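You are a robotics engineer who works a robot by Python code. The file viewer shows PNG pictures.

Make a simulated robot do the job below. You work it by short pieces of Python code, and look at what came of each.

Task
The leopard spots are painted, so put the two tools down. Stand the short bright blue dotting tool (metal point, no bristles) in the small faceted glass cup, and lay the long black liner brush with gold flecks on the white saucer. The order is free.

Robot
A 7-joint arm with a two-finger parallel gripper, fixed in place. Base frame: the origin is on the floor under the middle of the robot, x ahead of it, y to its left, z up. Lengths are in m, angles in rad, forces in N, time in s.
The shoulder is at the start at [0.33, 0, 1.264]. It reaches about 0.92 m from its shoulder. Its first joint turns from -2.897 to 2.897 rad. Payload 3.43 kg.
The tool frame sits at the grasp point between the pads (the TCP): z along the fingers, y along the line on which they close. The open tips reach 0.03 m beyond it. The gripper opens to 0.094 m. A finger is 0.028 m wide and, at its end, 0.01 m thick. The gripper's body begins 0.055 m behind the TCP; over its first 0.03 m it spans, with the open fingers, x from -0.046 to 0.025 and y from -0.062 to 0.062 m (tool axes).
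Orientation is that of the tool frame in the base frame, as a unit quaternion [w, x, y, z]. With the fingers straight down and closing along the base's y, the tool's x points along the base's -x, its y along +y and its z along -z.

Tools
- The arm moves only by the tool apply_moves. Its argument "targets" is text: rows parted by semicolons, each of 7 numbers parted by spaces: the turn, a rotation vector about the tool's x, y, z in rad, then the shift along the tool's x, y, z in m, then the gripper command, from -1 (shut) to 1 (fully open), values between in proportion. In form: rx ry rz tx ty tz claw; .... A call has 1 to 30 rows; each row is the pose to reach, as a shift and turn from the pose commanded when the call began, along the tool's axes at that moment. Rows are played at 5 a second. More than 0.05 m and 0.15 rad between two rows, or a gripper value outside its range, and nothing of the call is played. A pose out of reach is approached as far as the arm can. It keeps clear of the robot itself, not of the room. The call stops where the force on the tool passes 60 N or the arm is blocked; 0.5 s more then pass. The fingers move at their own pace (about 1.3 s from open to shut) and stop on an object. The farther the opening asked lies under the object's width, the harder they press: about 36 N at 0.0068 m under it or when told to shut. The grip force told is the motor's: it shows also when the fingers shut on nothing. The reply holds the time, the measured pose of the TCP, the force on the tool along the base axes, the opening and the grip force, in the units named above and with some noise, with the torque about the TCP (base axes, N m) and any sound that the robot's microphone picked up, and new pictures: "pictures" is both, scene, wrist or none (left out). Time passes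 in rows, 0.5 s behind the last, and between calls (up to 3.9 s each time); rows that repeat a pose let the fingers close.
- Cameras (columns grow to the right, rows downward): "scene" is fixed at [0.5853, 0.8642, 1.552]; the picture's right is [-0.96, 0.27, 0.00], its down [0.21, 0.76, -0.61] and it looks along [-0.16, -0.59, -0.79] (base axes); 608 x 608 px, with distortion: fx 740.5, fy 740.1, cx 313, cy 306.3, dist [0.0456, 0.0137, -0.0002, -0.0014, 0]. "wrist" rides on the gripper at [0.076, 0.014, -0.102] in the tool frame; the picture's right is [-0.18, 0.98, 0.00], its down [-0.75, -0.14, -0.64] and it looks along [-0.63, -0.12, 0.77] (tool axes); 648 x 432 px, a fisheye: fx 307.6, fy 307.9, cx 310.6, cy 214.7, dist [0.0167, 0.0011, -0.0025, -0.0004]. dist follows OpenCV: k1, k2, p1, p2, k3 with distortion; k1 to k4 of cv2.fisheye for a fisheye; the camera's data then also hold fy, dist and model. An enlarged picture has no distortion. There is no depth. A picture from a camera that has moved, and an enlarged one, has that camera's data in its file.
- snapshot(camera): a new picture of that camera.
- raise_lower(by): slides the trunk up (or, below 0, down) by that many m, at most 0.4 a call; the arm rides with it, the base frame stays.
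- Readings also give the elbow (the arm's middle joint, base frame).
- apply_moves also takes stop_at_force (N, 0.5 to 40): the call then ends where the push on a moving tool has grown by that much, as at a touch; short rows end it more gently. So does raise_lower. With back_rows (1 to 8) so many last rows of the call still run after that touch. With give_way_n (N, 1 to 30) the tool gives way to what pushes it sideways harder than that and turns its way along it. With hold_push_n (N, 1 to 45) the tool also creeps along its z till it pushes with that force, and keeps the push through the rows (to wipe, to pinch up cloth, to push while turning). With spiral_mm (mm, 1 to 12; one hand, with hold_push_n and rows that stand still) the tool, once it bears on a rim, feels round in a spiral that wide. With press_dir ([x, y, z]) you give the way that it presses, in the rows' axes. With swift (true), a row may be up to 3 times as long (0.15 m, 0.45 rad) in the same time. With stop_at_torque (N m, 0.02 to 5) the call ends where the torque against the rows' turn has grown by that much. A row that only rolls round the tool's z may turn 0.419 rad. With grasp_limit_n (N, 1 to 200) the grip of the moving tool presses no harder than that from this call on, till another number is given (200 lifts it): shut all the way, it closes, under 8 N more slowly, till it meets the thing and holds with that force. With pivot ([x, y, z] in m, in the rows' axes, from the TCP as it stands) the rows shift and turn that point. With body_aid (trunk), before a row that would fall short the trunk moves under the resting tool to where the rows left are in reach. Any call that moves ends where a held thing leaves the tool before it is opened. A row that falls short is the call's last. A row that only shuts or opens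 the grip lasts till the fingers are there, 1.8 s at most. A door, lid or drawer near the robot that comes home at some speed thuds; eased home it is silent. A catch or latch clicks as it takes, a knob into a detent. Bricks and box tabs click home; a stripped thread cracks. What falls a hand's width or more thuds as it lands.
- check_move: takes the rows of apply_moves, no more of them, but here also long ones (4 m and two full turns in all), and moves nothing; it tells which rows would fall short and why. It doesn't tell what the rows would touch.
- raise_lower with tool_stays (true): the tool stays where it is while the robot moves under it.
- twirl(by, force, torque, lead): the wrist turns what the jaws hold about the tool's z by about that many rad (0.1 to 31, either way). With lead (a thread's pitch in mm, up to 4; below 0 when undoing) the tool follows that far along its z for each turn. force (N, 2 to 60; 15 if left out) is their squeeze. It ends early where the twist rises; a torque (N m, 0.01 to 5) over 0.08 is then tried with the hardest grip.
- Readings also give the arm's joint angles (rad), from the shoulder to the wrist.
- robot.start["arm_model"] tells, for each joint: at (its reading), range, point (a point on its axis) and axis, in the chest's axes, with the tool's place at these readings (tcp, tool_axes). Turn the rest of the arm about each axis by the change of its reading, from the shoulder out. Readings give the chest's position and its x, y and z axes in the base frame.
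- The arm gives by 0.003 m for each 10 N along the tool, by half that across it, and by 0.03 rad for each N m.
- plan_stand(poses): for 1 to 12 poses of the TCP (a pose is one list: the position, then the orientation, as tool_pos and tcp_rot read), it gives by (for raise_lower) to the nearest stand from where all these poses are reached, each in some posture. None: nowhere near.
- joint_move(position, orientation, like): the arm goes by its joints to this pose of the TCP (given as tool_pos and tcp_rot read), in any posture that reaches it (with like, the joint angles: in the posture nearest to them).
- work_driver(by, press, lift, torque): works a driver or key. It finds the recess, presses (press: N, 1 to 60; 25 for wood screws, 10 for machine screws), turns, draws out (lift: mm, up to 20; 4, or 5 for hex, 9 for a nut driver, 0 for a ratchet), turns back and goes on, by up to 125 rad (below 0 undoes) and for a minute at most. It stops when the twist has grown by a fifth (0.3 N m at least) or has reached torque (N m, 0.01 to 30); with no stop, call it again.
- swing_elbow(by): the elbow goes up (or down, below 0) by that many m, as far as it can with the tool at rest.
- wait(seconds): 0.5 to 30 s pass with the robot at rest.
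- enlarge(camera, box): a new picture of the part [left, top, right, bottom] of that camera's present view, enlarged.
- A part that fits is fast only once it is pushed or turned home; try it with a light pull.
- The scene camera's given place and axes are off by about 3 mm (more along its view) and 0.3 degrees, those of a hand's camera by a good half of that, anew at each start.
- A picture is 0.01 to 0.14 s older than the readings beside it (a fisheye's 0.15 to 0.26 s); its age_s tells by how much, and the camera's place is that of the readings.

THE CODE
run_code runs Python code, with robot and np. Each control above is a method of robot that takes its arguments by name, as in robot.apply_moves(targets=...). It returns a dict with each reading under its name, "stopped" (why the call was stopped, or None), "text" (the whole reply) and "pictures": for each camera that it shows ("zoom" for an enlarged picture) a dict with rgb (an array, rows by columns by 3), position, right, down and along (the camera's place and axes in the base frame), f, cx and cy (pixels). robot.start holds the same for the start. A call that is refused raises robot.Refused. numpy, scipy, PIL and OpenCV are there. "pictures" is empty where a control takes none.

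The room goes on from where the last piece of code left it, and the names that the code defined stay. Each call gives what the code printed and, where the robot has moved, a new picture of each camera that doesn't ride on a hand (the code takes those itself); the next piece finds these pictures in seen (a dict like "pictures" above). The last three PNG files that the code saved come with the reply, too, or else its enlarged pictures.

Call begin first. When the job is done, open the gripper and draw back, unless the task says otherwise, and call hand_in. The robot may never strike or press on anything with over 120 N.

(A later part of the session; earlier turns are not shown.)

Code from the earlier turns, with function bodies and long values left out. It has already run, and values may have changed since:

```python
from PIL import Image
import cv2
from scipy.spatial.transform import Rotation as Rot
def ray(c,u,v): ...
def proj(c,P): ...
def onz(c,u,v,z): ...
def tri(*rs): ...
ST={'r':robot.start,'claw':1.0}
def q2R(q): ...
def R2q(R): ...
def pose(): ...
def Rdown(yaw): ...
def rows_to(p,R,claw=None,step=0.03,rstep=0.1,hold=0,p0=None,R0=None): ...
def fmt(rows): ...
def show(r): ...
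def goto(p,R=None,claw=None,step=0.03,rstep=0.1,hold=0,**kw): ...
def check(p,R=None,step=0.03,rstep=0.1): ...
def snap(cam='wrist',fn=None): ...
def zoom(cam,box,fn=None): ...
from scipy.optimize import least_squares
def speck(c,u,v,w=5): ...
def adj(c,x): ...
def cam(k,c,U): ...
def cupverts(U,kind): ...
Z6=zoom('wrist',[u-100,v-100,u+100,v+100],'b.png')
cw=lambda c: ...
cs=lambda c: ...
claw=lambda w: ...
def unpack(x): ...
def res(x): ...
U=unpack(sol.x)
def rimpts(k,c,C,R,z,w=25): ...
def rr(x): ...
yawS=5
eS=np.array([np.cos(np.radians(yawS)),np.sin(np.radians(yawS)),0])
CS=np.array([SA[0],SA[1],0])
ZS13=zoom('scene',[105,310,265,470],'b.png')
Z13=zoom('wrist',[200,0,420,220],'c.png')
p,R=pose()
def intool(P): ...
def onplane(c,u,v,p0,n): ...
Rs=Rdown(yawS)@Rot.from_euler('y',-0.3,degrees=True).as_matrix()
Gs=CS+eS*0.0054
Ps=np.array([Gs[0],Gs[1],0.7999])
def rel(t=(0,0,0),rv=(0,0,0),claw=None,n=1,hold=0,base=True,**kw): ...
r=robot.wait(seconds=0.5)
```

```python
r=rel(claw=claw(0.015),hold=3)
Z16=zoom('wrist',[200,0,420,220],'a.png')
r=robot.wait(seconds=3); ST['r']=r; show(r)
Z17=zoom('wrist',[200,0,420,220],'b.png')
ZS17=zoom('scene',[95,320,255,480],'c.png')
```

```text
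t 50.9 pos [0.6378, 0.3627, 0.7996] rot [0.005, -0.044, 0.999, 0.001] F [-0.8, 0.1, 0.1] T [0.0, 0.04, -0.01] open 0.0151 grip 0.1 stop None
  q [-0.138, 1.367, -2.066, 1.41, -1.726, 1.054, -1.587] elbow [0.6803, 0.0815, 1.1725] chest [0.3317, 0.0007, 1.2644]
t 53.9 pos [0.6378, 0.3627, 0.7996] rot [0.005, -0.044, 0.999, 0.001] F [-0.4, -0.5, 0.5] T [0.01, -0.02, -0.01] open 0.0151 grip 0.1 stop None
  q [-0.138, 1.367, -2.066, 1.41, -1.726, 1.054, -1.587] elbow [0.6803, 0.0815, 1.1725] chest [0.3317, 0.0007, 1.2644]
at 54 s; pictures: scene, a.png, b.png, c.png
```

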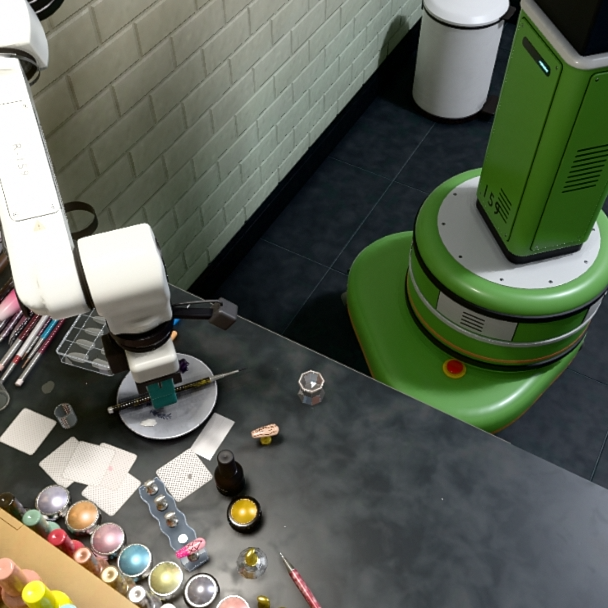

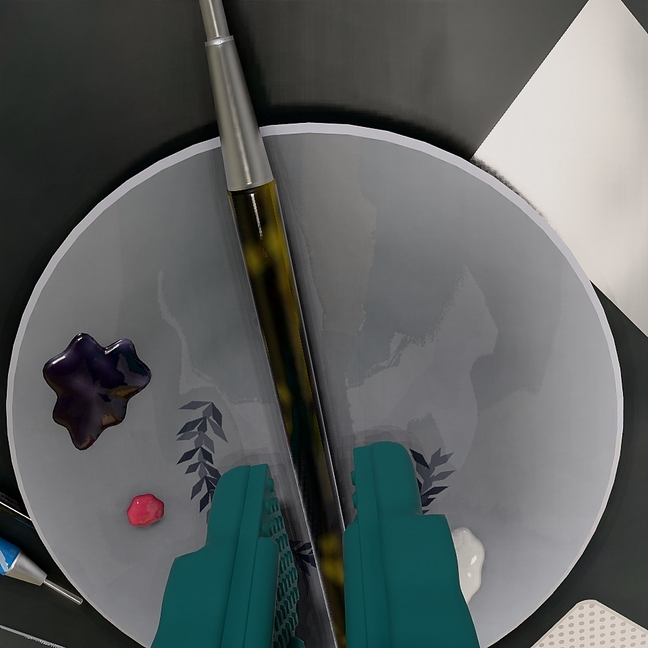

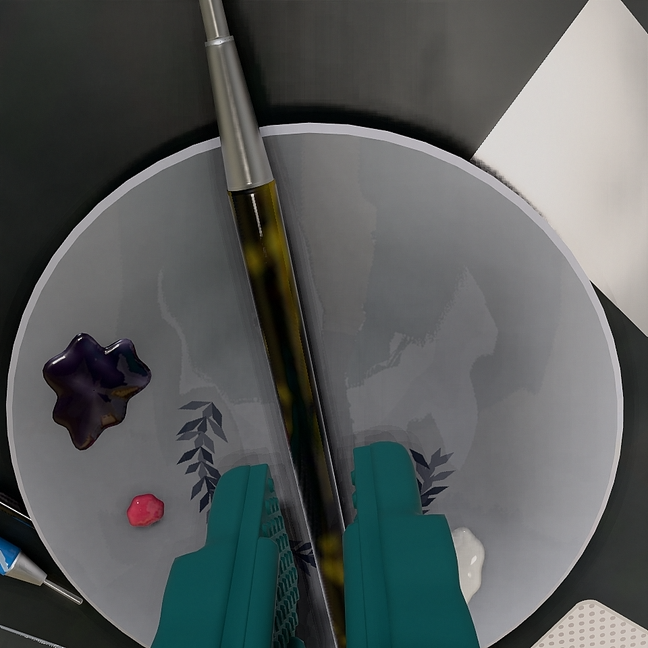

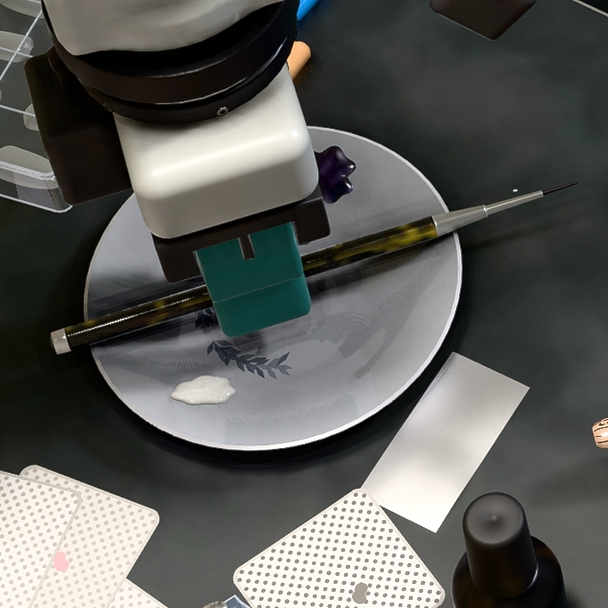

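```python
r=rel(claw=claw(0.025),hold=1)
r=rel([0,0,0.02],n=4)
r=rel([0,0,0.07],n=3)
bf=U['pt']['blfar'].copy(); bn=U['pt']['blnear'].copy()
dB=bn-bf; LB=np.linalg.norm(dB); dB[2]=0; dB/=np.linalg.norm(dB); yawB=np.degrees(np.arctan2(dB[1],dB[0])); nB=np.array([-dB[1],dB[0],0])
print(LB,yawB)
c6=cam('6',Z6,U)
for n,uv,z in (('cone1a',(160,193),.756),('cone1b',(181,222),.756),('cone2b',(364,473),.756),('cone2a',(379,491),.756),('edgeL',(247,330),.756),('edgeR',(270,318),.756),('orangeEnd',(302,305),.756),('orangeL',(294,321),.756),('orangeR',(321,308),.756),('boxcorner',(36,308),.751),('boxtop',(14,331),.772),('boxb2',(200,432),.751),('boxt2',(200,465),.772)):
    P=onz(c6,*uv,z)-bf; print(n,round(P@dB,4),round(P@nB,4))
ZS18=zoom('scene',[95,280,265,450],'c.png')
```

```text
t 54.9 pos [0.6379, 0.3628, 0.8002] rot [0.005, -0.044, 0.999, 0.001] F [-0.5, 0.0, -0.2] T [0.01, 0.0, -0.01] open 0.025 grip 0.0 stop None
  q [-0.136, 1.367, -2.066, 1.412, -1.726, 1.056, -1.587] elbow [0.6803, 0.0815, 1.1725] chest [0.3317, 0.0007, 1.2644]
t 56.1 pos [0.6375, 0.3625, 0.8189] rot [0.005, -0.044, 0.999, 0.001] F [-0.1, -0.7, -0.1] T [-0.02, 0.02, 0.03] open 0.025 grip 0.1 stop None
  q [-0.126, 1.401, -2.053, 1.452, -1.709, 1.077, -1.573] elbow [0.6872, 0.0788, 1.1853] chest [0.3317, 0.0007, 1.2644]
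t 57.1 pos [0.6374, 0.3633, 0.8903] rot [0.005, -0.044, 0.999, 0.001] F [0.2, 0.9, 0.0] T [0.0, -0.01, 0.0] open 0.025 grip 0.0 stop None
  q [-0.091, 1.52, -1.986, 1.571, -1.635, 1.155, -1.541] elbow [0.6939, 0.0696, 1.231] chest [0.3317, 0.0007, 1.2643]
0.11570350059132369 43.13293386361214
cone1a 0.0101 -0.0005
cone1b 0.0176 -0.0005
cone2b 0.0988 -0.0003
cone2a 0.1063 0.0002
edgeL 0.0467 -0.0033
edgeR 0.0478 0.0038
orangeEnd 0.05 0.013
orangeL 0.052 0.0087
orangeR 0.0534 0.0168
boxcorner 0.0109 -0.049
boxtop 0.0116 -0.0479
boxb2 0.0621 -0.0354
boxt2 0.0648 -0.0332
at 57 s; pictures: scene, c.png
```

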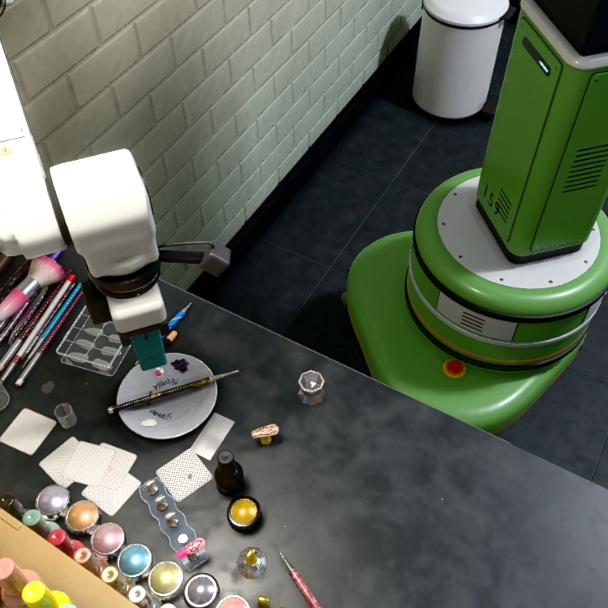

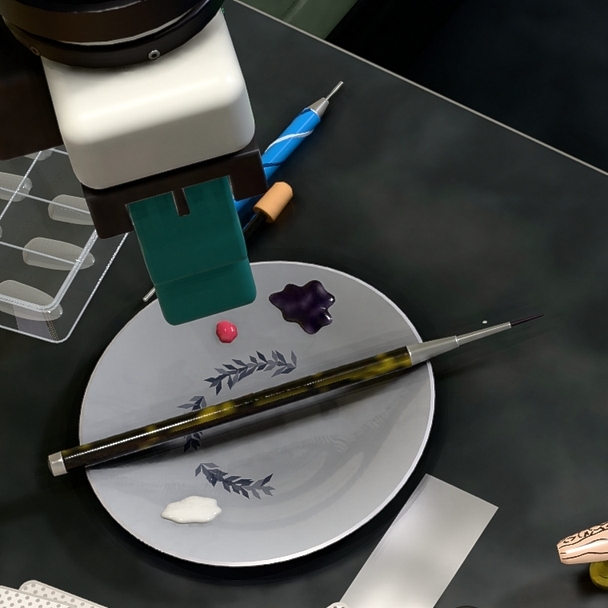

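```python
AM=robot.start['arm_model']; q0=np.array(AM['at']); RG=np.array(AM['range'])
def fk(q,chest=np.array([0.3315,0.0007,1.2644])):
    R=np.eye(3);t=np.zeros(3);pts=[]
    for i in range(7):
        a=np.array(AM['axis'][i]);a=a/np.linalg.norm(a);p=np.array(AM['point'][i])
        pts.append(R@p+t+chest)
        Ri=Rot.from_rotvec(a*(q[i]-q0[i])).as_matrix()
        t=t+R@(p-Ri@p); R=R@Ri
    return R@np.array(AM['tcp'])+t+chest, R@np.array(AM['tool_axes']).T, np.array(pts)
pp,RR,pts=fk(ST['r']['joint angles']); print(pp,pose()[0],Rot.from_matrix(RR.T@pose()[1]).as_rotvec(),pts[3])
CC=np.array([U['cup'][0],U['cup'][1],0]); PH=np.degrees(U['cup'][2])
def hv(d): return np.array([np.cos(np.radians(d)),np.sin(np.radians(d)),0])
Zv=np.array([0,0,1.])
TIP=np.array([-0.0837,0,0.0265])
def cup_pose(lean_dir,theta,h0,psi,r_tip,z_tip,tip=None):
    if tip is None: tip=TIP
    l=hv(lean_dir);th=np.radians(theta);ps=np.radians(psi)
    a=np.sin(th)*l+np.cos(th)*Zv; f=np.cos(th)*l-np.sin(th)*Zv
    h=np.cos(ps)*hv(h0)+np.sin(ps)*f
    R=np.array([a,np.cross(h,a),h]).T
    T=CC+l*r_tip+Zv*z_tip
    return T-R@tip,R
def ik(p,R,qi,chest=np.array([0.3315,0.0007,1.2644])):
    def f(q):
        a,b,_=fk(q,chest); return np.r_[(a-p)*10,Rot.from_matrix(b.T@R).as_rotvec(),0.01*(q-qi)]
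    s=least_squares(f,np.clip(qi,RG[:,0]+.01,RG[:,1]-.01),bounds=(RG[:,0],RG[:,1]))
    return s.x,np.linalg.norm(s.fun[:6])
qc=np.array(ST['r']['joint angles'])
for ld,h0,psi in ((PH+90,PH,0),(PH+90,PH,30),(PH+135,PH+45,0),(PH-45,PH+45,0),(PH-90,PH,0)):
    for th in (0,42):
        p,R=cup_pose(ld,th,h0,psi,-0.0078,0.769)
        q,e=ik(p,R,qc); print(round(ld),round(h0),psi,th,p,'q',np.round(q,2),round(e,3),'elbow',np.round(fk(q)[2][3],2),'wrist',np.round(fk(q)[2][5],2))
```

```text
[0.6372 0.3639 0.8909] [0.6374 0.3633 0.8903] [ 0.0001 -0.0021 -0.0007] [0.6965 0.0683 1.2308]
123 33 0 0 [0.4429 0.3805 0.8527] q [ 0.49  0.32 -2.57  1.6  -1.42 -1.48 -1.33] 0.0 elbow [ 0.42 -0.02  0.9 ] wrist [0.27 0.27 0.85]
123 33 0 42 [0.4124 0.4274 0.8312] q [ 0.23  0.16 -2.26  1.4  -1.48 -1.43 -2.02] 0.0 elbow [0.37 0.02 0.89] wrist [0.24 0.32 0.83]
123 33 30 0 [0.4531 0.3713 0.8527] q [ 0.33  0.69 -2.57  1.68 -1.49 -1.16 -1.02] 0.155 elbow [ 0.54 -0.05  0.96] wrist [0.36 0.2  0.84]
123 33 30 42 [0.4207 0.4211 0.8401] q [ 1.26  0.39 -2.57  2.03 -2.86  0.5  -0.59] 0.403 elbow [ 0.39 -0.1   0.91] wrist [0.4  0.23 0.92]
168 78 0 0 [0.463  0.3739 0.8527] q [ 0.67  0.72 -2.53  1.76 -1.83 -0.59 -0.8 ] 0.0 elbow [ 0.52 -0.12  0.97] wrist [0.42 0.17 0.85]
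168 78 0 42 [0.4082 0.3856 0.8312] q [ 0.47  0.68 -2.57  1.67 -1.78 -0.77 -1.56] 0.065 elbow [ 0.53 -0.08  0.96] wrist [0.38 0.19 0.83]
-12 78 0 0 [0.4477 0.3772 0.8527] q [ 0.68  0.69 -2.56  1.77 -1.81 -0.6  -0.85] 0.0 elbow [ 0.51 -0.12  0.96] wrist [0.41 0.18 0.85]
-12 78 0 42 [0.5025 0.3655 0.8312] q [ 0.56  0.81 -2.48  1.67 -1.85 -0.67  0.1 ] 0.0 elbow [ 0.55 -0.11  0.99] wrist [0.46 0.17 0.83]
-57 33 0 0 [0.4344 0.3936 0.8527] q [ 0.44  0.28 -2.51  1.57 -1.42 -1.47 -1.34] 0.0 elbow [ 0.41 -0.01  0.9 ] wrist [0.26 0.28 0.85]
-57 33 0 42 [0.4649 0.3466 0.8312] q [-1.12  1.36 -2.57  1.81 -2.51  2.01 -2.62] 0.288 elbow [0.47 0.33 1.16] wrist [0.29 0.26 0.88]
at 57 s; pictures: none, as the robot has not moved
```

```python
AX=np.array(AM['axis'],float);AX/=np.linalg.norm(AX,axis=1)[:,None];PP=np.array(AM['point'],float);TC=np.array(AM['tcp'],float);TA=np.array(AM['tool_axes'],float).T
KK=[np.array([[0,-a[2],a[1]],[a[2],0,-a[0]],[-a[1],a[0],0]]) for a in AX]
def fkj(q,cz):
    ch=np.array([0.3315,0.0007,cz]);R=np.eye(3);t=np.zeros(3);pts=[];ax=[]
    for i in range(7):
        pts.append(R@PP[i]+t+ch);ax.append(R@AX[i]);d=q[i]-q0[i]
        Ri=np.eye(3)+np.sin(d)*KK[i]+(1-np.cos(d))*KK[i]@KK[i]
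        t=t+R@(PP[i]-Ri@PP[i]);R=R@Ri
    p=R@TC+t+ch;pts=np.array(pts);ax=np.array(ax)
    return p,R@TA,pts,np.r_[np.cross(ax,p-pts).T,ax.T]
MID=RG.mean(1);HW=(RG[:,1]-RG[:,0])/2
def ik2(p,R,q,cz,it=60,k=0.0):
    q=np.array(q,float)
    for _ in range(it):
        a,b,pts,J=fkj(q,cz); e=np.r_[p-a,cv2.Rodrigues(R@b.T)[0].ravel()]
        Ji=J.T@np.linalg.inv(J@J.T+1e-5*np.eye(6)); dq=Ji@e
        if k: dq+=(np.eye(7)-Ji@J)@(-k*((q-MID)/HW)**7)
        m=np.abs(dq).max()
        if m>0.4:dq*=0.4/m
        q=np.clip(q+dq,RG[:,0],RG[:,1])
    a,b,pts,J=fkj(q,cz); e=np.r_[p-a,cv2.Rodrigues(R@b.T)[0].ravel()]
    return q,np.linalg.norm(e),pts
def marg(q): return np.minimum(q-RG[:,0],RG[:,1]-q).min()
rng=np.random.default_rng(0)
for ld,h0,psi in ((PH+90,PH,0),(PH+135,PH+45,0),(PH-45,PH+45,0)):
    for cz in (1.0,1.13,1.264):
        p,R=cup_pose(ld,42,h0,psi,-0.0078,0.769); sols=[]
        for n in range(25):
            qi=rng.uniform(RG[:,0],RG[:,1]); qi[0]=rng.uniform(-1.5,1.5)
            q,e,pts=ik2(p,R,qi,cz,it=80,k=0.3)
            if e<3e-3 and marg(q)>0.12 and not any(np.abs(q-s[0]).max()<0.6 for s in sols): sols.append((q,pts[3]))
        print(round(ld),round(h0),cz)
        for q,el in sols: print('     ',np.round(q,2),'m',round(marg(q),2),'elbow',np.round(el,2))
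```

```text
123 33 1.0
      [-0.67  0.22 -1.35  2.07 -1.32 -1.57 -2.84] m 0.17 elbow [0.38 0.08 0.64]
123 33 1.13
      [ 0.05 -0.96 -1.14  2.17  0.92  0.23  0.64] m 0.19 elbow [0.04 0.05 0.9 ]
      [2.38 0.23 2.22 2.21 1.66 1.06 0.27] m 0.34 elbow [ 0.27 -0.02  0.76]
      [ 0.04  0.29 -2.06  2.2   1.85  1.59  0.36] m 0.36 elbow [0.42 0.03 0.77]
      [ 2.36  0.16  2.2   1.8  -1.64 -1.13 -2.45] m 0.37 elbow [ 0.28 -0.    0.76]
      [-0.24 -0.49 -1.12  1.82 -1.99 -0.73 -2.33] m 0.66 elbow [ 0.17 -0.    0.8 ]
123 33 1.264
      [2.38 0.23 2.25 1.82 1.45 1.04 0.72] m 0.31 elbow [ 0.27 -0.02  0.9 ]
      [-2.67  1.09  2.3   1.48 -0.67  0.71  2.14] m 0.19 elbow [0.06 0.17 1.07]
      [ 0.33 -1.02 -0.67  1.78  2.29 -0.58 -0.59] m 0.14 elbow [0.06 0.12 1.04]
      [-0.05  0.25 -2.12  1.4  -1.35 -1.55 -2.01] m 0.45 elbow [0.4  0.04 0.9 ]
      [-1.45 -0.14 -0.34  1.83  1.57  1.21  0.71] m 0.74 elbow [ 0.32 -0.01  0.89]
      [-0.    0.3  -2.12  1.82  1.82  1.6   0.75] m 0.41 elbow [0.42 0.03 0.9 ]
      [-0.61 -0.28 -0.98  1.82  1.4   0.98  0.73] m 0.74 elbow [ 0.25 -0.02  0.9 ]
      [-0.71 -0.18 -0.9   1.41 -1.87 -1.09 -1.99] m 0.92 elbow [ 0.28 -0.01  0.9 ]
168 78 1.0
168 78 1.13
      [-1.05 -0.5  -0.13  2.13 -1.93  0.21 -2.  ] m 0.44 elbow [ 0.26 -0.12  0.79]
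      [-0.77 -0.57 -0.56  2.39  0.29 -0.37  1.84] m 0.18 elbow [ 0.19 -0.11  0.8 ]
      [-2.   -0.54  0.31  2.12 -1.33 -0.37 -2.39] m 0.44 elbow [ 0.41 -0.14  0.79]
168 78 1.264
      [-1.08 -0.51 -0.21  2.1   1.21 -0.1   1.1 ] m 0.47 elbow [ 0.25 -0.13  0.92]
      [-0.21 -0.68 -0.52  2.1   1.34 -0.71  0.72] m 0.46 elbow [ 0.12 -0.02  0.96]
      [-2.14 -0.53  0.46  1.73 -2.13 -0.44 -1.45] m 0.62 elbow [ 0.43 -0.13  0.93]
      [-1.14 -0.5  -0.28  2.    0.48  0.06  1.79] m 0.56 elbow [ 0.26 -0.13  0.92]
-12 78 1.0
      [ 0.07 -0.39 -0.64  2.43 -2.17  1.05 -0.23] m 0.14 elbow [0.22 0.03 0.65]
      [-1.09 -0.25  0.33  2.44 -2.26  0.79  0.12] m 0.13 elbow [ 0.31 -0.06  0.63]
      [ 0.5   1.06 -2.31  2.44 -0.87 -0.78 -0.83] m 0.13 elbow [ 0.62 -0.12  0.8 ]
-12 78 1.13
      [ 0.71  0.86 -2.44  2.08 -1.42 -0.49 -0.43] m 0.12 elbow [ 0.54 -0.15  0.87]
      [-2.31  1.06  2.31  2.44  0.87 -1.7   2.29] m 0.13 elbow [0.14 0.25 0.93]
      [ 0.65  0.95 -2.28  2.43  2.37  0.61  2.14] m 0.14 elbow [ 0.58 -0.15  0.89]
      [-1.71 -0.53  0.32  2.19 -0.53 -0.14 -1.73] m 0.38 elbow [ 0.37 -0.15  0.79]
      [-0.77 -0.42 -0.05  2.08 -1.74  0.55 -0.67] m 0.49 elbow [ 0.25 -0.08  0.78]
      [-0.01 -0.55 -0.5   2.08 -1.84  0.93 -0.81] m 0.48 elbow [0.17 0.02 0.8 ]
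      [-1.62 -0.5   0.48  2.08 -1.7   0.17 -0.48] m 0.49 elbow [ 0.36 -0.15  0.79]
      [ 1.23  0.59 -2.42  2.12 -2.2   0.09  0.17] m 0.14 elbow [ 0.42 -0.16  0.81]
-12 78 1.264
      [-0.32 -0.45 -0.36  1.66 -1.34  0.72 -1.34] m 0.7 elbow [ 0.2  -0.03  0.91]
      [ 0.26 -0.63 -0.59  2.07  1.26 -1.11  2.25] m 0.5 elbow [0.15 0.07 0.95]
      [-1.34 -0.44  0.08  1.79 -0.4   0.24 -1.98] m 0.71 elbow [ 0.31 -0.12  0.91]
at 57 s; pictures: none, as the robot has not moved
```

```python
GB=bf+dB*0.032; RB=Rdown(yawB); print(GB)
r=goto([GB[0],GB[1],0.88],RB,claw=claw(0.024),step=0.025,pictures='none')
r=goto([GB[0],GB[1],0.805],RB,step=0.015,pictures='none',hold=2)
W19=snap('wrist','a.png')
Z19=zoom('wrist',[210,70,410,270],'b.png')
ZS19=zoom('scene',[115,260,235,380],'c.png')
```

```text
[0.6055 0.2431 0.7576]
t 59.0 pos [0.6049, 0.2424, 0.8784] rot [-0.002, -0.368, 0.93, -0.001] F [0.8, 0.0, -1.0] T [-0.01, 0.02, -0.01] open 0.0241 grip 0.1 stop None
  q [0.148, 1.592, -2.117, 1.925, -1.752, 1.054, -2.077] elbow [0.7013, -0.024, 1.2538] chest [0.3316, 0.0007, 1.2644]
t 60.5 pos [0.605, 0.2443, 0.8059] rot [-0.003, -0.366, 0.93, -0.002] F [0.1, -0.2, 0.3] T [-0.03, -0.01, 0.02] open 0.0241 grip 0.1 stop None
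  q [0.112, 1.459, -2.199, 1.796, -1.855, 0.997, -2.089] elbow [0.6942, -0.0104, 1.1987] chest [0.3298, -0.0, 1.2618]
at 61 s; pictures: scene, a.png, b.png, c.png
```

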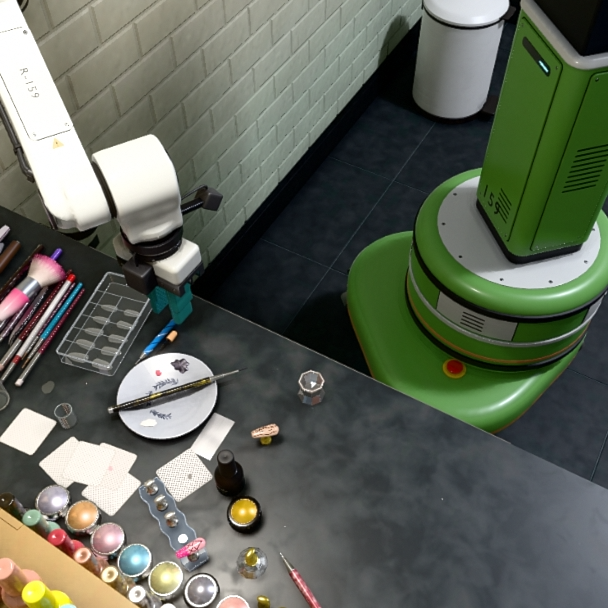

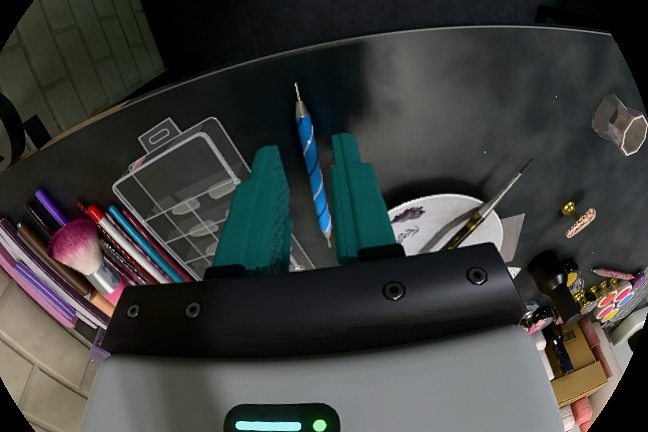

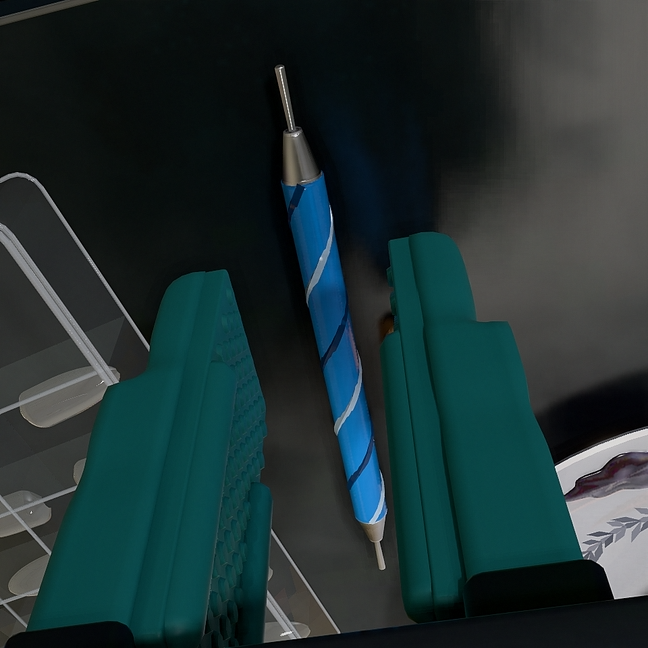

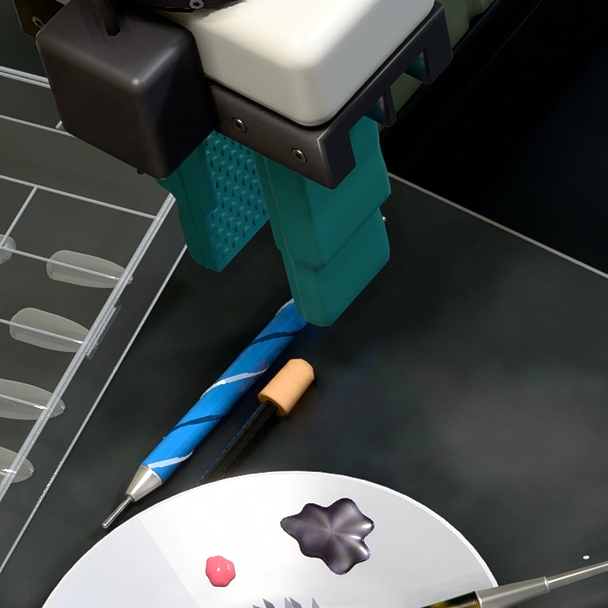

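```python
p,R=pose()
for n,uv in (('far',(280,67)),('cone',(302,180)),('cone2',(372,521)),('near',(382,568))):
    P=onz(cw(Z19),*uv,0.7555); print(n,P,intool(P))
P,e=tri(ray(cw(Z19),382,568),ray(cs(ZS19),104,526)); print('near tri',P,e,intool(P))
P=onz(cs(ZS19),304,365,0.7555); print('orange',P,intool(P))
P=onz(cam('6',Z6,U),302,305,0.7555); print('orange',P,intool(P))
```

```text
far [0.5804 0.2207 0.7555] [ 0.0337 -0.0005  0.0506]
cone [0.5943 0.2334 0.7555] [ 0.0149 -0.0006  0.0505]
cone2 [0.6542 0.2895 0.7555] [-0.0671 -0.0004  0.0499]
near [0.6656 0.3003 0.7555] [-0.0829 -0.0002  0.0498]
near tri [0.6661 0.2998 0.756 ] [0.0008224918143526722, 0.0008224918143525341] [-0.0829 -0.0009  0.0493]
orange [0.61   0.2623 0.7555] [-0.0163  0.0098  0.0503]
orange [0.6099 0.2649 0.7555] [-0.0179  0.0118  0.0503]
at 61 s; pictures: none, as the robot has not moved
```

```python
PB=p+R@np.array([0.0008,-0.0005,0]); PB[2]=0.7819
r=goto(PB+[0,0,0.008],RB,step=0.005,pictures='none',hold=1)
r=rel(PB-pose()[0],n=8,stop_at_force=2.5)
ZS20=zoom('scene',[115,260,235,380],'c.png')
Z20=zoom('wrist',[210,70,410,270],'b.png')
```

```text
t 61.8 pos [0.6066, 0.2422, 0.7899] rot [-0.001, -0.366, 0.93, 0.003] F [0.1, -0.3, 0.9] T [-0.04, -0.04, 0.01] open 0.0241 grip 0.0 stop None
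  q [0.11, 1.431, -2.218, 1.77, -1.883, 0.974, -2.089] elbow [0.6948, -0.0106, 1.188] chest [0.3298, -0.0, 1.2618]
t 63.7 pos [0.6052, 0.2451, 0.7821] rot [-0.001, -0.366, 0.93, 0.003] F [-0.7, 0.0, 0.0] T [0.01, -0.02, -0.01] open 0.0241 grip 0.1 stop None
  q [0.103, 1.417, -2.225, 1.756, -1.894, 0.967, -2.086] elbow [0.6917, -0.0076, 1.181] chest [0.3298, -0.0, 1.2618]
at 64 s; pictures: scene, c.png, b.png
```

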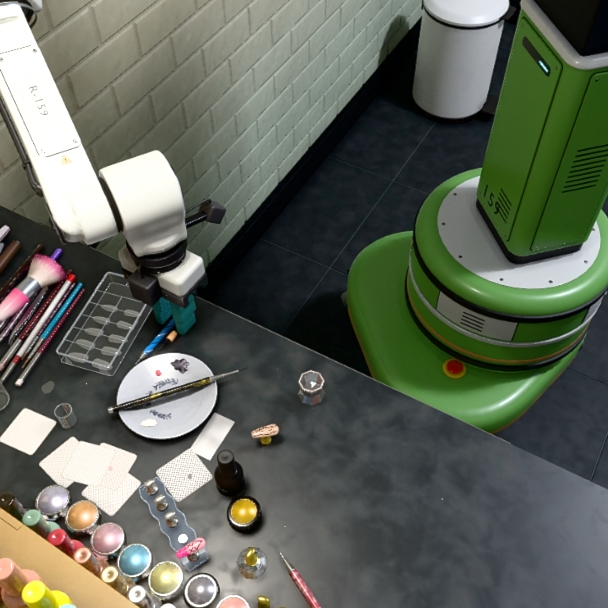

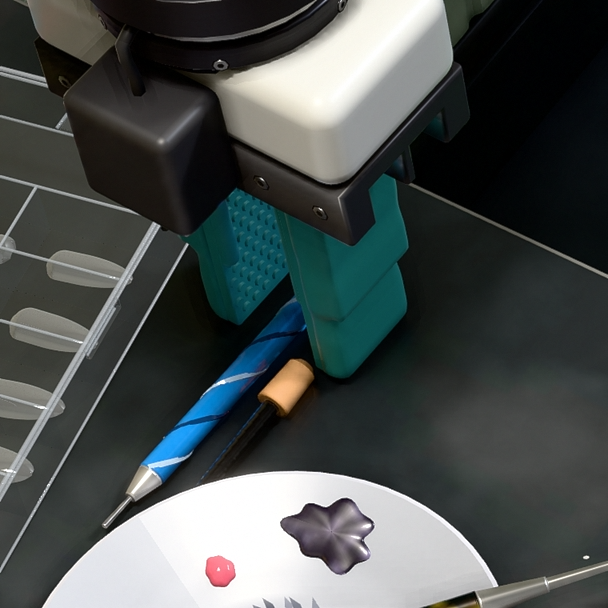

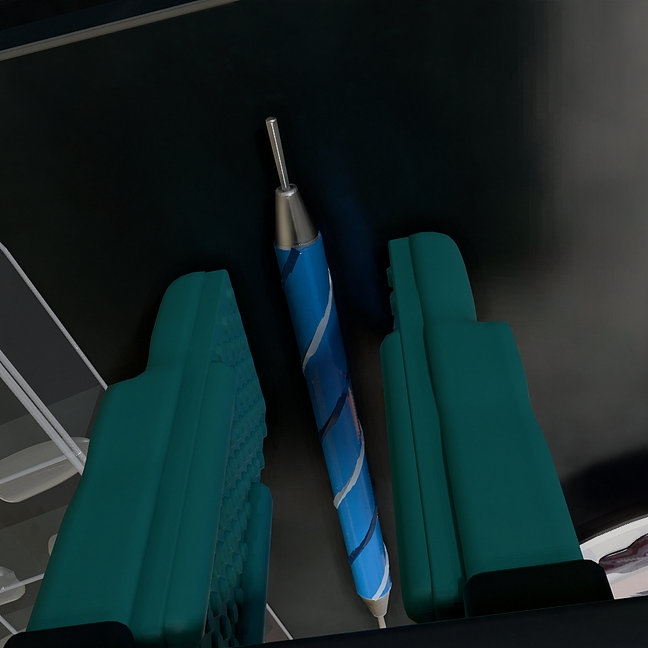

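```python
p,R=pose()
for n,uv in (('far',(271,119)),('cone',(297,243)),('cone2',(375,597))):
    P=onz(cw(Z20),*uv,0.7553); print(n,P,intool(P))
r=rel([0.0003,-0.001,0.0004],base=False,n=1,hold=1)
r=rel(claw=-1,hold=3,grasp_limit_n=25)
Z21=zoom('wrist',[210,70,410,270],'a.png')
r=rel([0,0,0.02],n=5)
ZS22=zoom('scene',[115,260,235,380],'c.png')
Z22=zoom('wrist',[210,70,410,270],'b.png')
```

```text
far [0.5802 0.2206 0.7553] [ 0.035  -0.0011  0.0268]
cone [0.5941 0.2334 0.7553] [ 0.0161 -0.0012  0.0268]
cone2 [0.6536 0.289  0.7553] [-0.0653 -0.001   0.0268]
t 64.2 pos [0.6039, 0.2431, 0.7825] rot [-0.001, -0.366, 0.93, 0.003] F [-0.1, -0.2, 0.4] T [0.03, 0.0, -0.01] open 0.0241 grip 0.0 stop None
  q [0.105, 1.417, -2.227, 1.756, -1.894, 0.965, -2.089] elbow [0.6938, -0.0113, 1.1828] chest [0.3298, -0.0001, 1.2618]
t 66.6 pos [0.6038, 0.2435, 0.7808] rot [0.004, -0.367, 0.93, 0.001] F [-0.8, 0.2, 0.7] T [0.0, 0.03, 0.02] open 0.0059 grip 30.3 stop None
  q [0.099, 1.417, -2.229, 1.759, -1.904, 0.969, -2.073] elbow [0.6955, -0.0049, 1.1832] chest [0.3297, -0.0, 1.2618]
t 68.5 pos [0.6044, 0.2427, 0.8014] rot [0.004, -0.367, 0.93, 0.0] F [-0.1, -0.4, 0.6] T [0.03, -0.01, 0.01] open 0.0008 grip 0.1 stop None
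  q [0.11, 1.456, -2.21, 1.803, -1.88, 0.986, -2.065] elbow [0.6989, -0.0083, 1.1986] chest [0.3297, 0.0001, 1.2618]
at 69 s; pictures: scene, a.png, c.png, b.png
```

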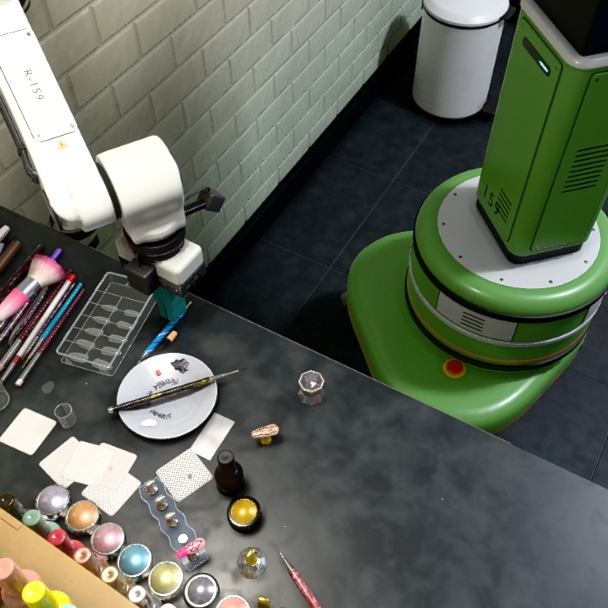

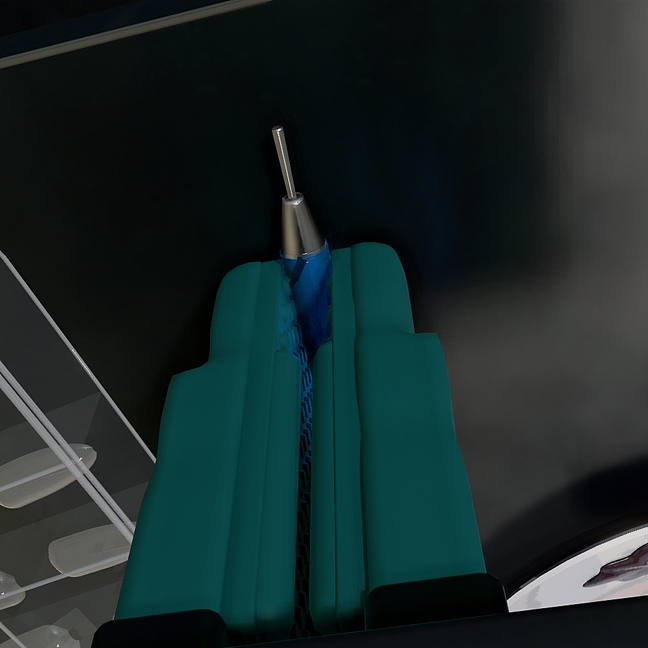

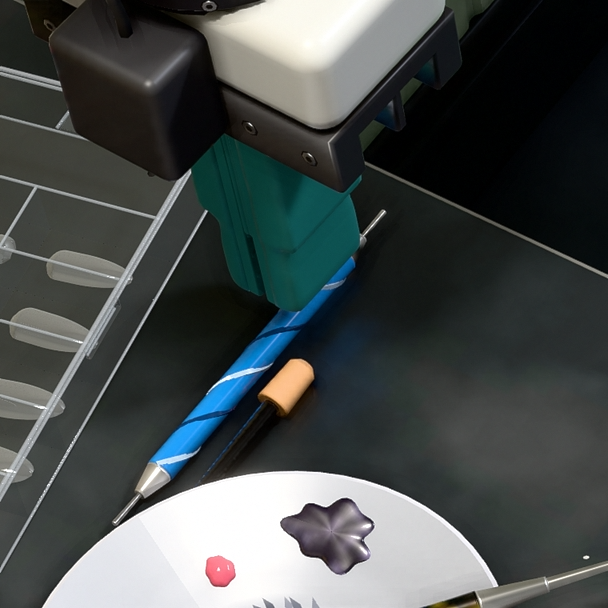

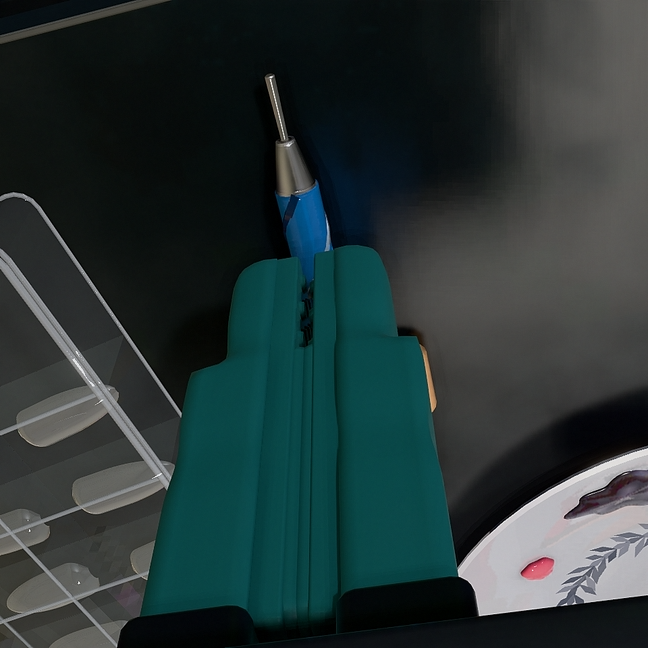

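```python
print(ST['r']['text'])
r=rel(claw=claw(0.024),hold=1)
p,R=pose()
Z23=zoom('wrist',[210,70,410,270],'a.png')
Z23b=zoom('wrist',[265,85,345,165],'b.png')
ZS23=zoom('scene',[150,290,210,350],'c.png')
```

```text
clock: 68.5
tool_pos: [0.6044, 0.2427, 0.8014]
tcp_rot: [0.004, -0.367, 0.93, 0.0]
contact_force: [-0.1, -0.4, 0.6]
torque: [0.03, -0.01, 0.01]
opening: 0.0008
finger_force: 0.1
joint angles: [0.11, 1.456, -2.21, 1.803, -1.88, 0.986, -2.065]
elbow: [0.6989, -0.0083, 1.1986]
joints allow a turn about the tool's z of: [5.934, -1.047]
trunk travel left (down, up): [-0.46, 0.15]
chest position: [0.3297, 0.0001, 1.2618]
chest axes: [[1.0, 0.0, -0.0002], [0.0, 1.0, -0.0001], [0.0002, 0.0001, 1.0]]
t 69.7 pos [0.6046, 0.2426, 0.8025] rot [0.004, -0.367, 0.93, 0.0] F [-0.8, -0.6, -0.6] T [0.0, -0.03, -0.01] open 0.024 grip 0.1 stop None
  q [0.11, 1.457, -2.21, 1.803, -1.88, 0.988, -2.066] elbow [0.6989, -0.0083, 1.1986] chest [0.3298, -0.0, 1.2618]
at 70 s; pictures: scene, a.png, b.png, c.png
```

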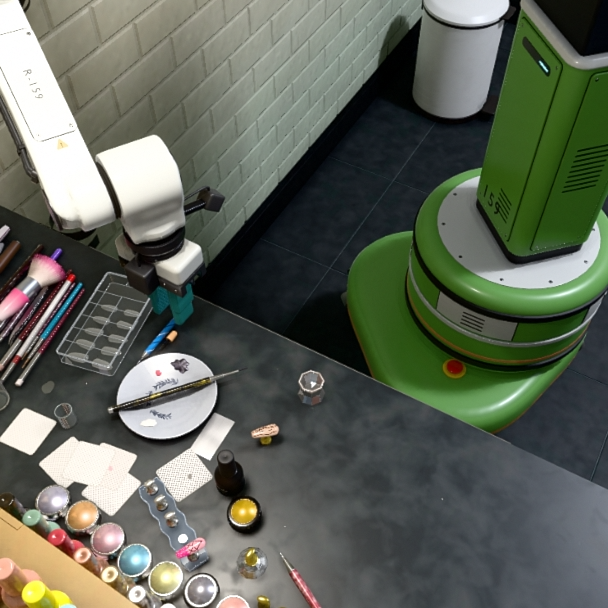

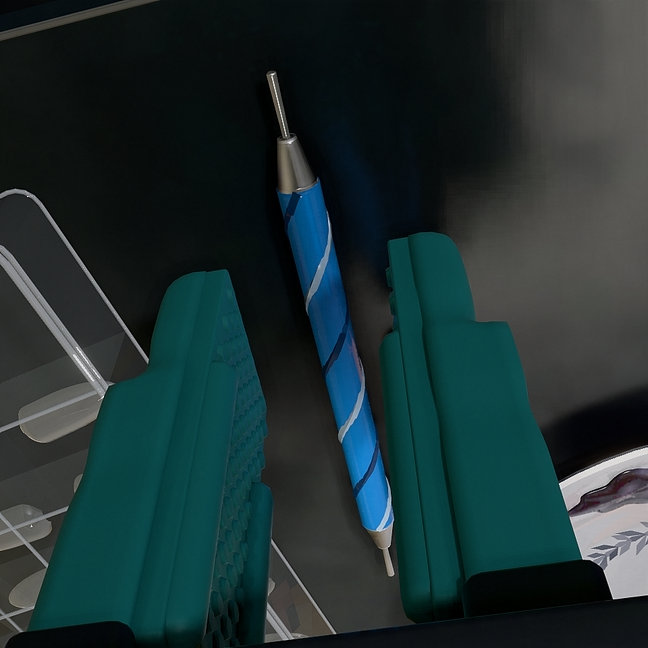

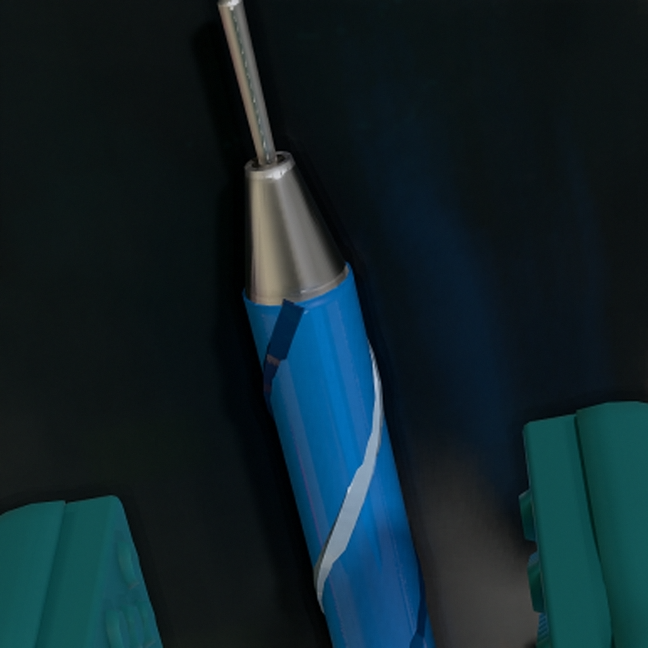

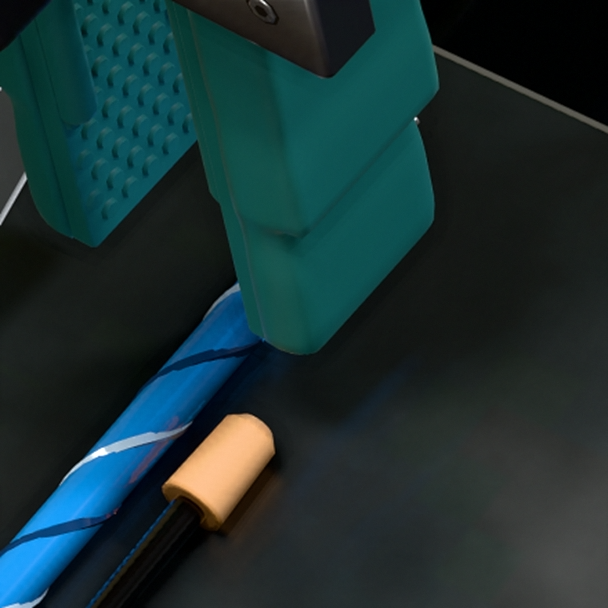

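```python
zc=0.7545
a=onz(cw(Z23b),243,296,zc);b=onz(cw(Z23b),351,268,zc);print('diam',np.linalg.norm(a-b))
Pf=onz(cw(Z23),272,73,zc);Pn=onz(cw(Z23),391,574,zc)
print(Pf,Pn,intool(Pf),intool(Pn),np.linalg.norm(Pf-Pn))
dB=(Pn-Pf)/np.linalg.norm(Pn-Pf); yawB=np.degrees(np.arctan2(dB[1],dB[0])); print(yawB)
RB=Rdown(yawB); PB=Pf+dB*0.0335
r=goto([PB[0],PB[1],0.790],RB,step=0.005,pictures='none',hold=2)
r=rel([0,0,-0.013],n=16,stop_at_force=2.5)
r=robot.wait(seconds=0.6); ST['r']=r; show(r)
p,R=pose()
Z24=zoom('wrist',[210,70,410,270],'a.png')
ZS24=zoom('scene',[150,290,210,350],'c.png')
```

```text
diam 0.00759990323942178
[0.5814 0.218  0.7545] [0.6652 0.3002 0.7545] [ 0.0341 -0.0019  0.0478] [-0.0833  0.0009  0.0486] 0.11742885935757376
44.43953955256544
t 70.8 pos [0.6047, 0.2421, 0.7918] rot [0.0, -0.378, 0.926, 0.001] F [0.1, 0.7, -0.4] T [0.02, -0.01, 0.02] open 0.024 grip 0.1 stop None
  q [0.106, 1.436, -2.225, 1.775, -1.883, 0.967, -2.105] elbow [0.6955, -0.0114, 1.1894] chest [0.3297, -0.0, 1.2618]
t 74.1 pos [0.604, 0.2431, 0.7803] rot [0.0, -0.378, 0.926, 0.0] F [-0.3, 0.0, 1.4] T [-0.03, 0.01, -0.02] open 0.024 grip 0.0 stop stopped in row 14: the force on the tool changed by as much as was asked; the commanded pose now lies on the row's line, as far along as the tool got
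  q [0.099, 1.419, -2.236, 1.752, -1.892, 0.958, -2.11] elbow [0.693, -0.0058, 1.182] chest [0.3297, -0.0, 1.2618]
t 74.7 pos [0.604, 0.2431, 0.7803] rot [0.0, -0.378, 0.926, 0.001] F [-0.5, -0.8, 1.7] T [-0.04, 0.01, -0.02] open 0.024 grip 0.0 stop None
  q [0.099, 1.419, -2.236, 1.752, -1.892, 0.958, -2.11] elbow [0.693, -0.0058, 1.182] chest [0.3297, -0.0, 1.2618]
at 75 s; pictures: scene, a.png, c.png
```

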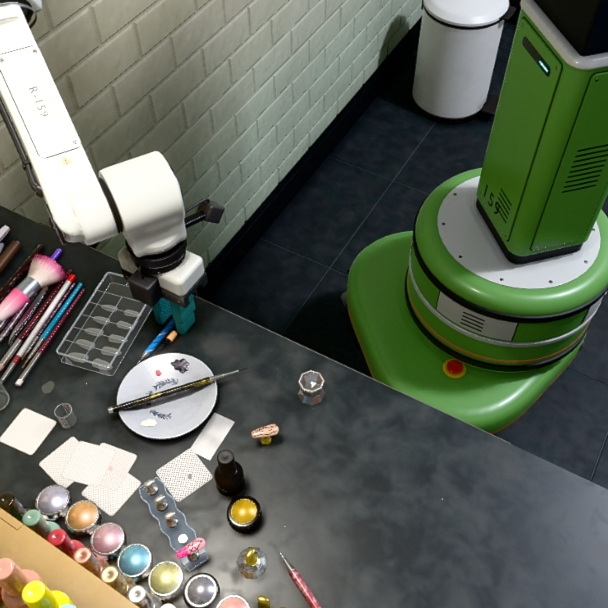

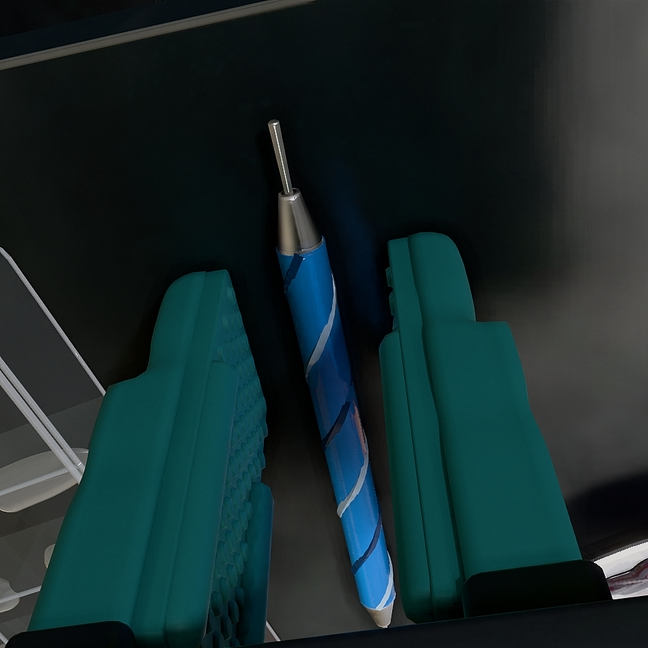

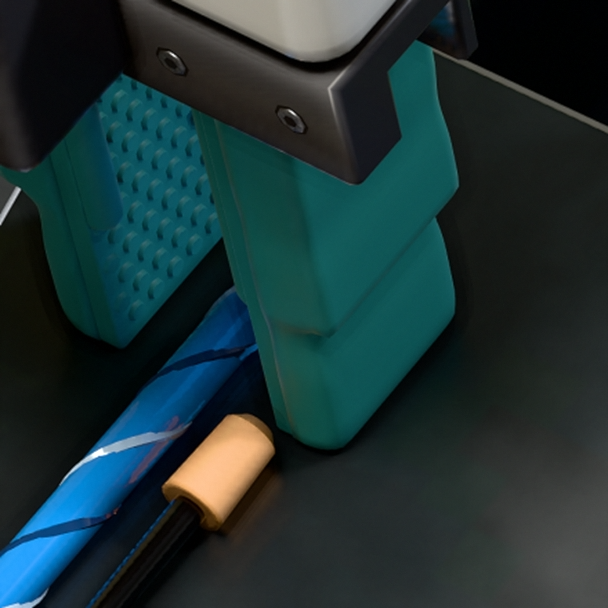

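```python
r=rel(claw=claw(0.0038),hold=3,grasp_limit_n=200)
Z25=zoom('wrist',[210,70,410,270],'a.png')
r=rel([0,0,0.005],n=5,hold=1)
Z26=zoom('wrist',[210,70,410,270],'b.png')
ZS26=zoom('scene',[115,260,235,380],'c.png')
```

```text
t 76.2 pos [0.6062, 0.2431, 0.7803] rot [0.0, -0.378, 0.926, 0.0] F [0.2, -0.5, 2.0] T [-0.06, 0.01, -0.03] open 0.0061 grip 31.5 stop None
  q [0.098, 1.419, -2.236, 1.751, -1.89, 0.958, -2.112] elbow [0.6949, -0.006, 1.1862] chest [0.3297, -0.0, 1.2618]
t 77.5 pos [0.6065, 0.2445, 0.7837] rot [0.0, -0.378, 0.926, 0.001] F [-0.7, 0.4, 0.8] T [0.03, -0.02, -0.02] open 0.0061 grip 31.2 stop None
  q [0.101, 1.428, -2.232, 1.759, -1.885, 0.962, -2.11] elbow [0.6935, -0.007, 1.1843] chest [0.3297, -0.0, 1.2618]
at 78 s; pictures: scene, a.png, b.png, c.png
```

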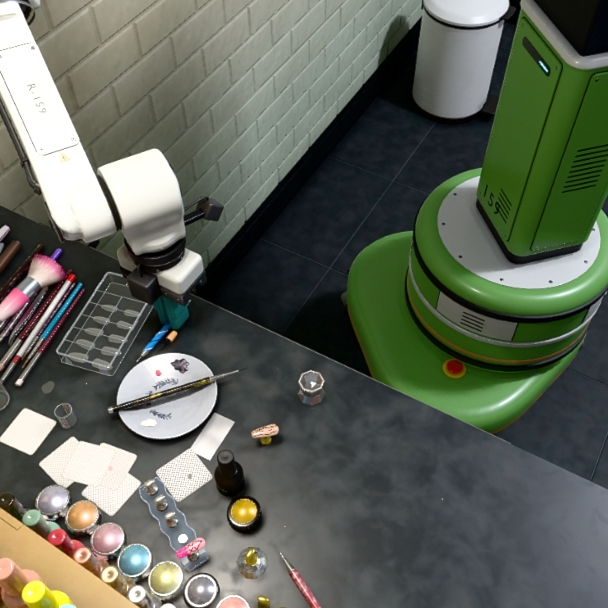

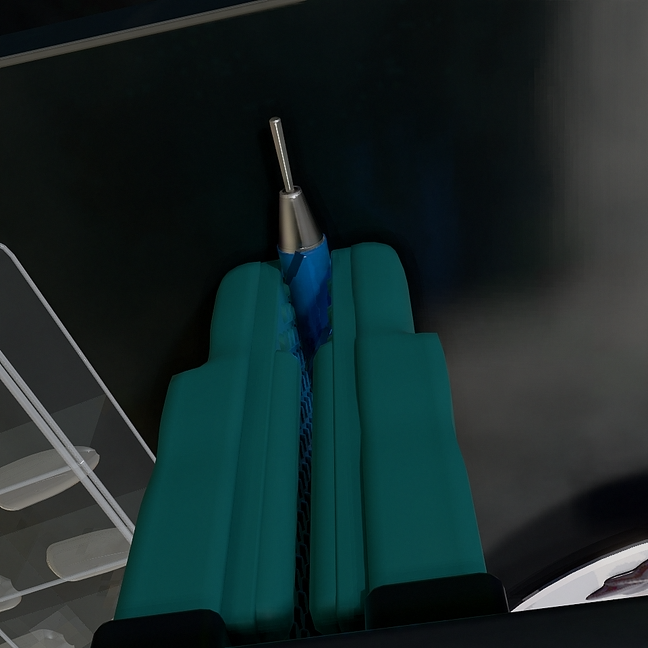

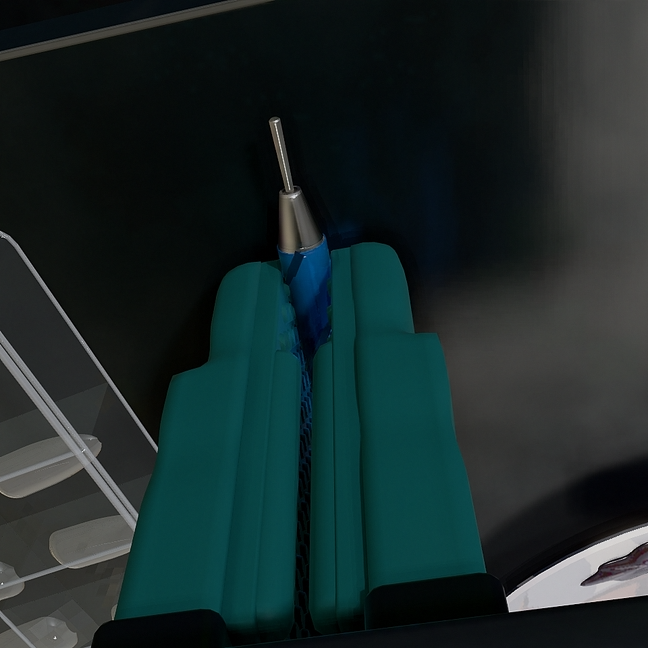

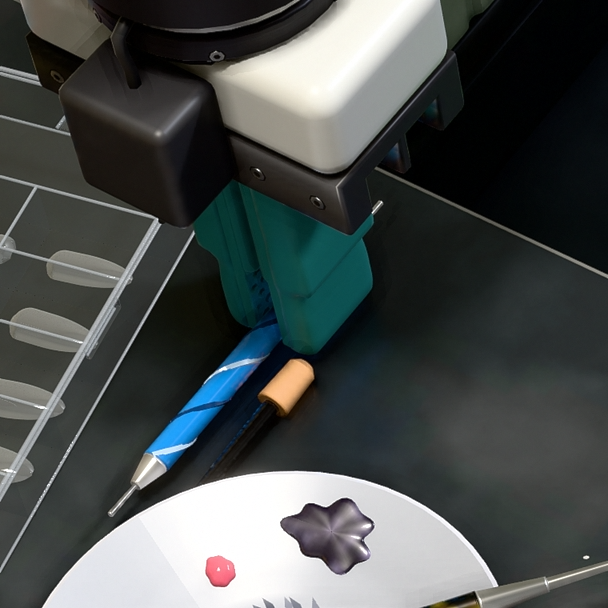

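```python
def tipfar():
    c=zoom('wrist',[270,95,330,155]); g=c['rgb'].astype(float).mean(2)
    m=g>75; ys,xs=np.where(m[:300]); y=ys.min(); return c,(xs[ys<y+25].mean(),y)
c1,t1=tipfar(); print(t1)
r=robot.wait(seconds=8); ST['r']=r; show(r)
c2,t2=tipfar(); print(t2)
r=rel([0,0,0.012],n=4,hold=1)
c3,t3=tipfar(); print(t3)
Image.fromarray(np.hstack([c1['rgb'],c3['rgb']])).save('a.png')
ZS27=zoom('scene',[115,260,235,380],'c.png')
```

```text
(np.float64(274.13666666666666), np.int64(92))
t 85.5 pos [0.6065, 0.2445, 0.7837] rot [-0.001, -0.378, 0.926, 0.001] F [-0.2, 0.3, 0.7] T [0.0, 0.02, 0.02] open 0.0061 grip 31.7 stop None
  q [0.101, 1.428, -2.232, 1.759, -1.885, 0.962, -2.11] elbow [0.6935, -0.007, 1.1843] chest [0.3298, -0.0, 1.2618]
(np.float64(273.6318493150685), np.int64(93))
t 86.7 pos [0.6049, 0.2427, 0.7967] rot [-0.001, -0.378, 0.926, 0.001] F [-0.1, 0.6, -0.5] T [0.05, -0.03, -0.02] open 0.0061 grip 31.3 stop None
  q [0.106, 1.452, -2.22, 1.787, -1.871, 0.974, -2.103] elbow [0.6962, -0.0105, 1.1978] chest [0.3298, -0.0, 1.2618]
(np.float64(273.3592233009709), np.int64(93))
at 87 s; pictures: scene, a.png, c.png
```

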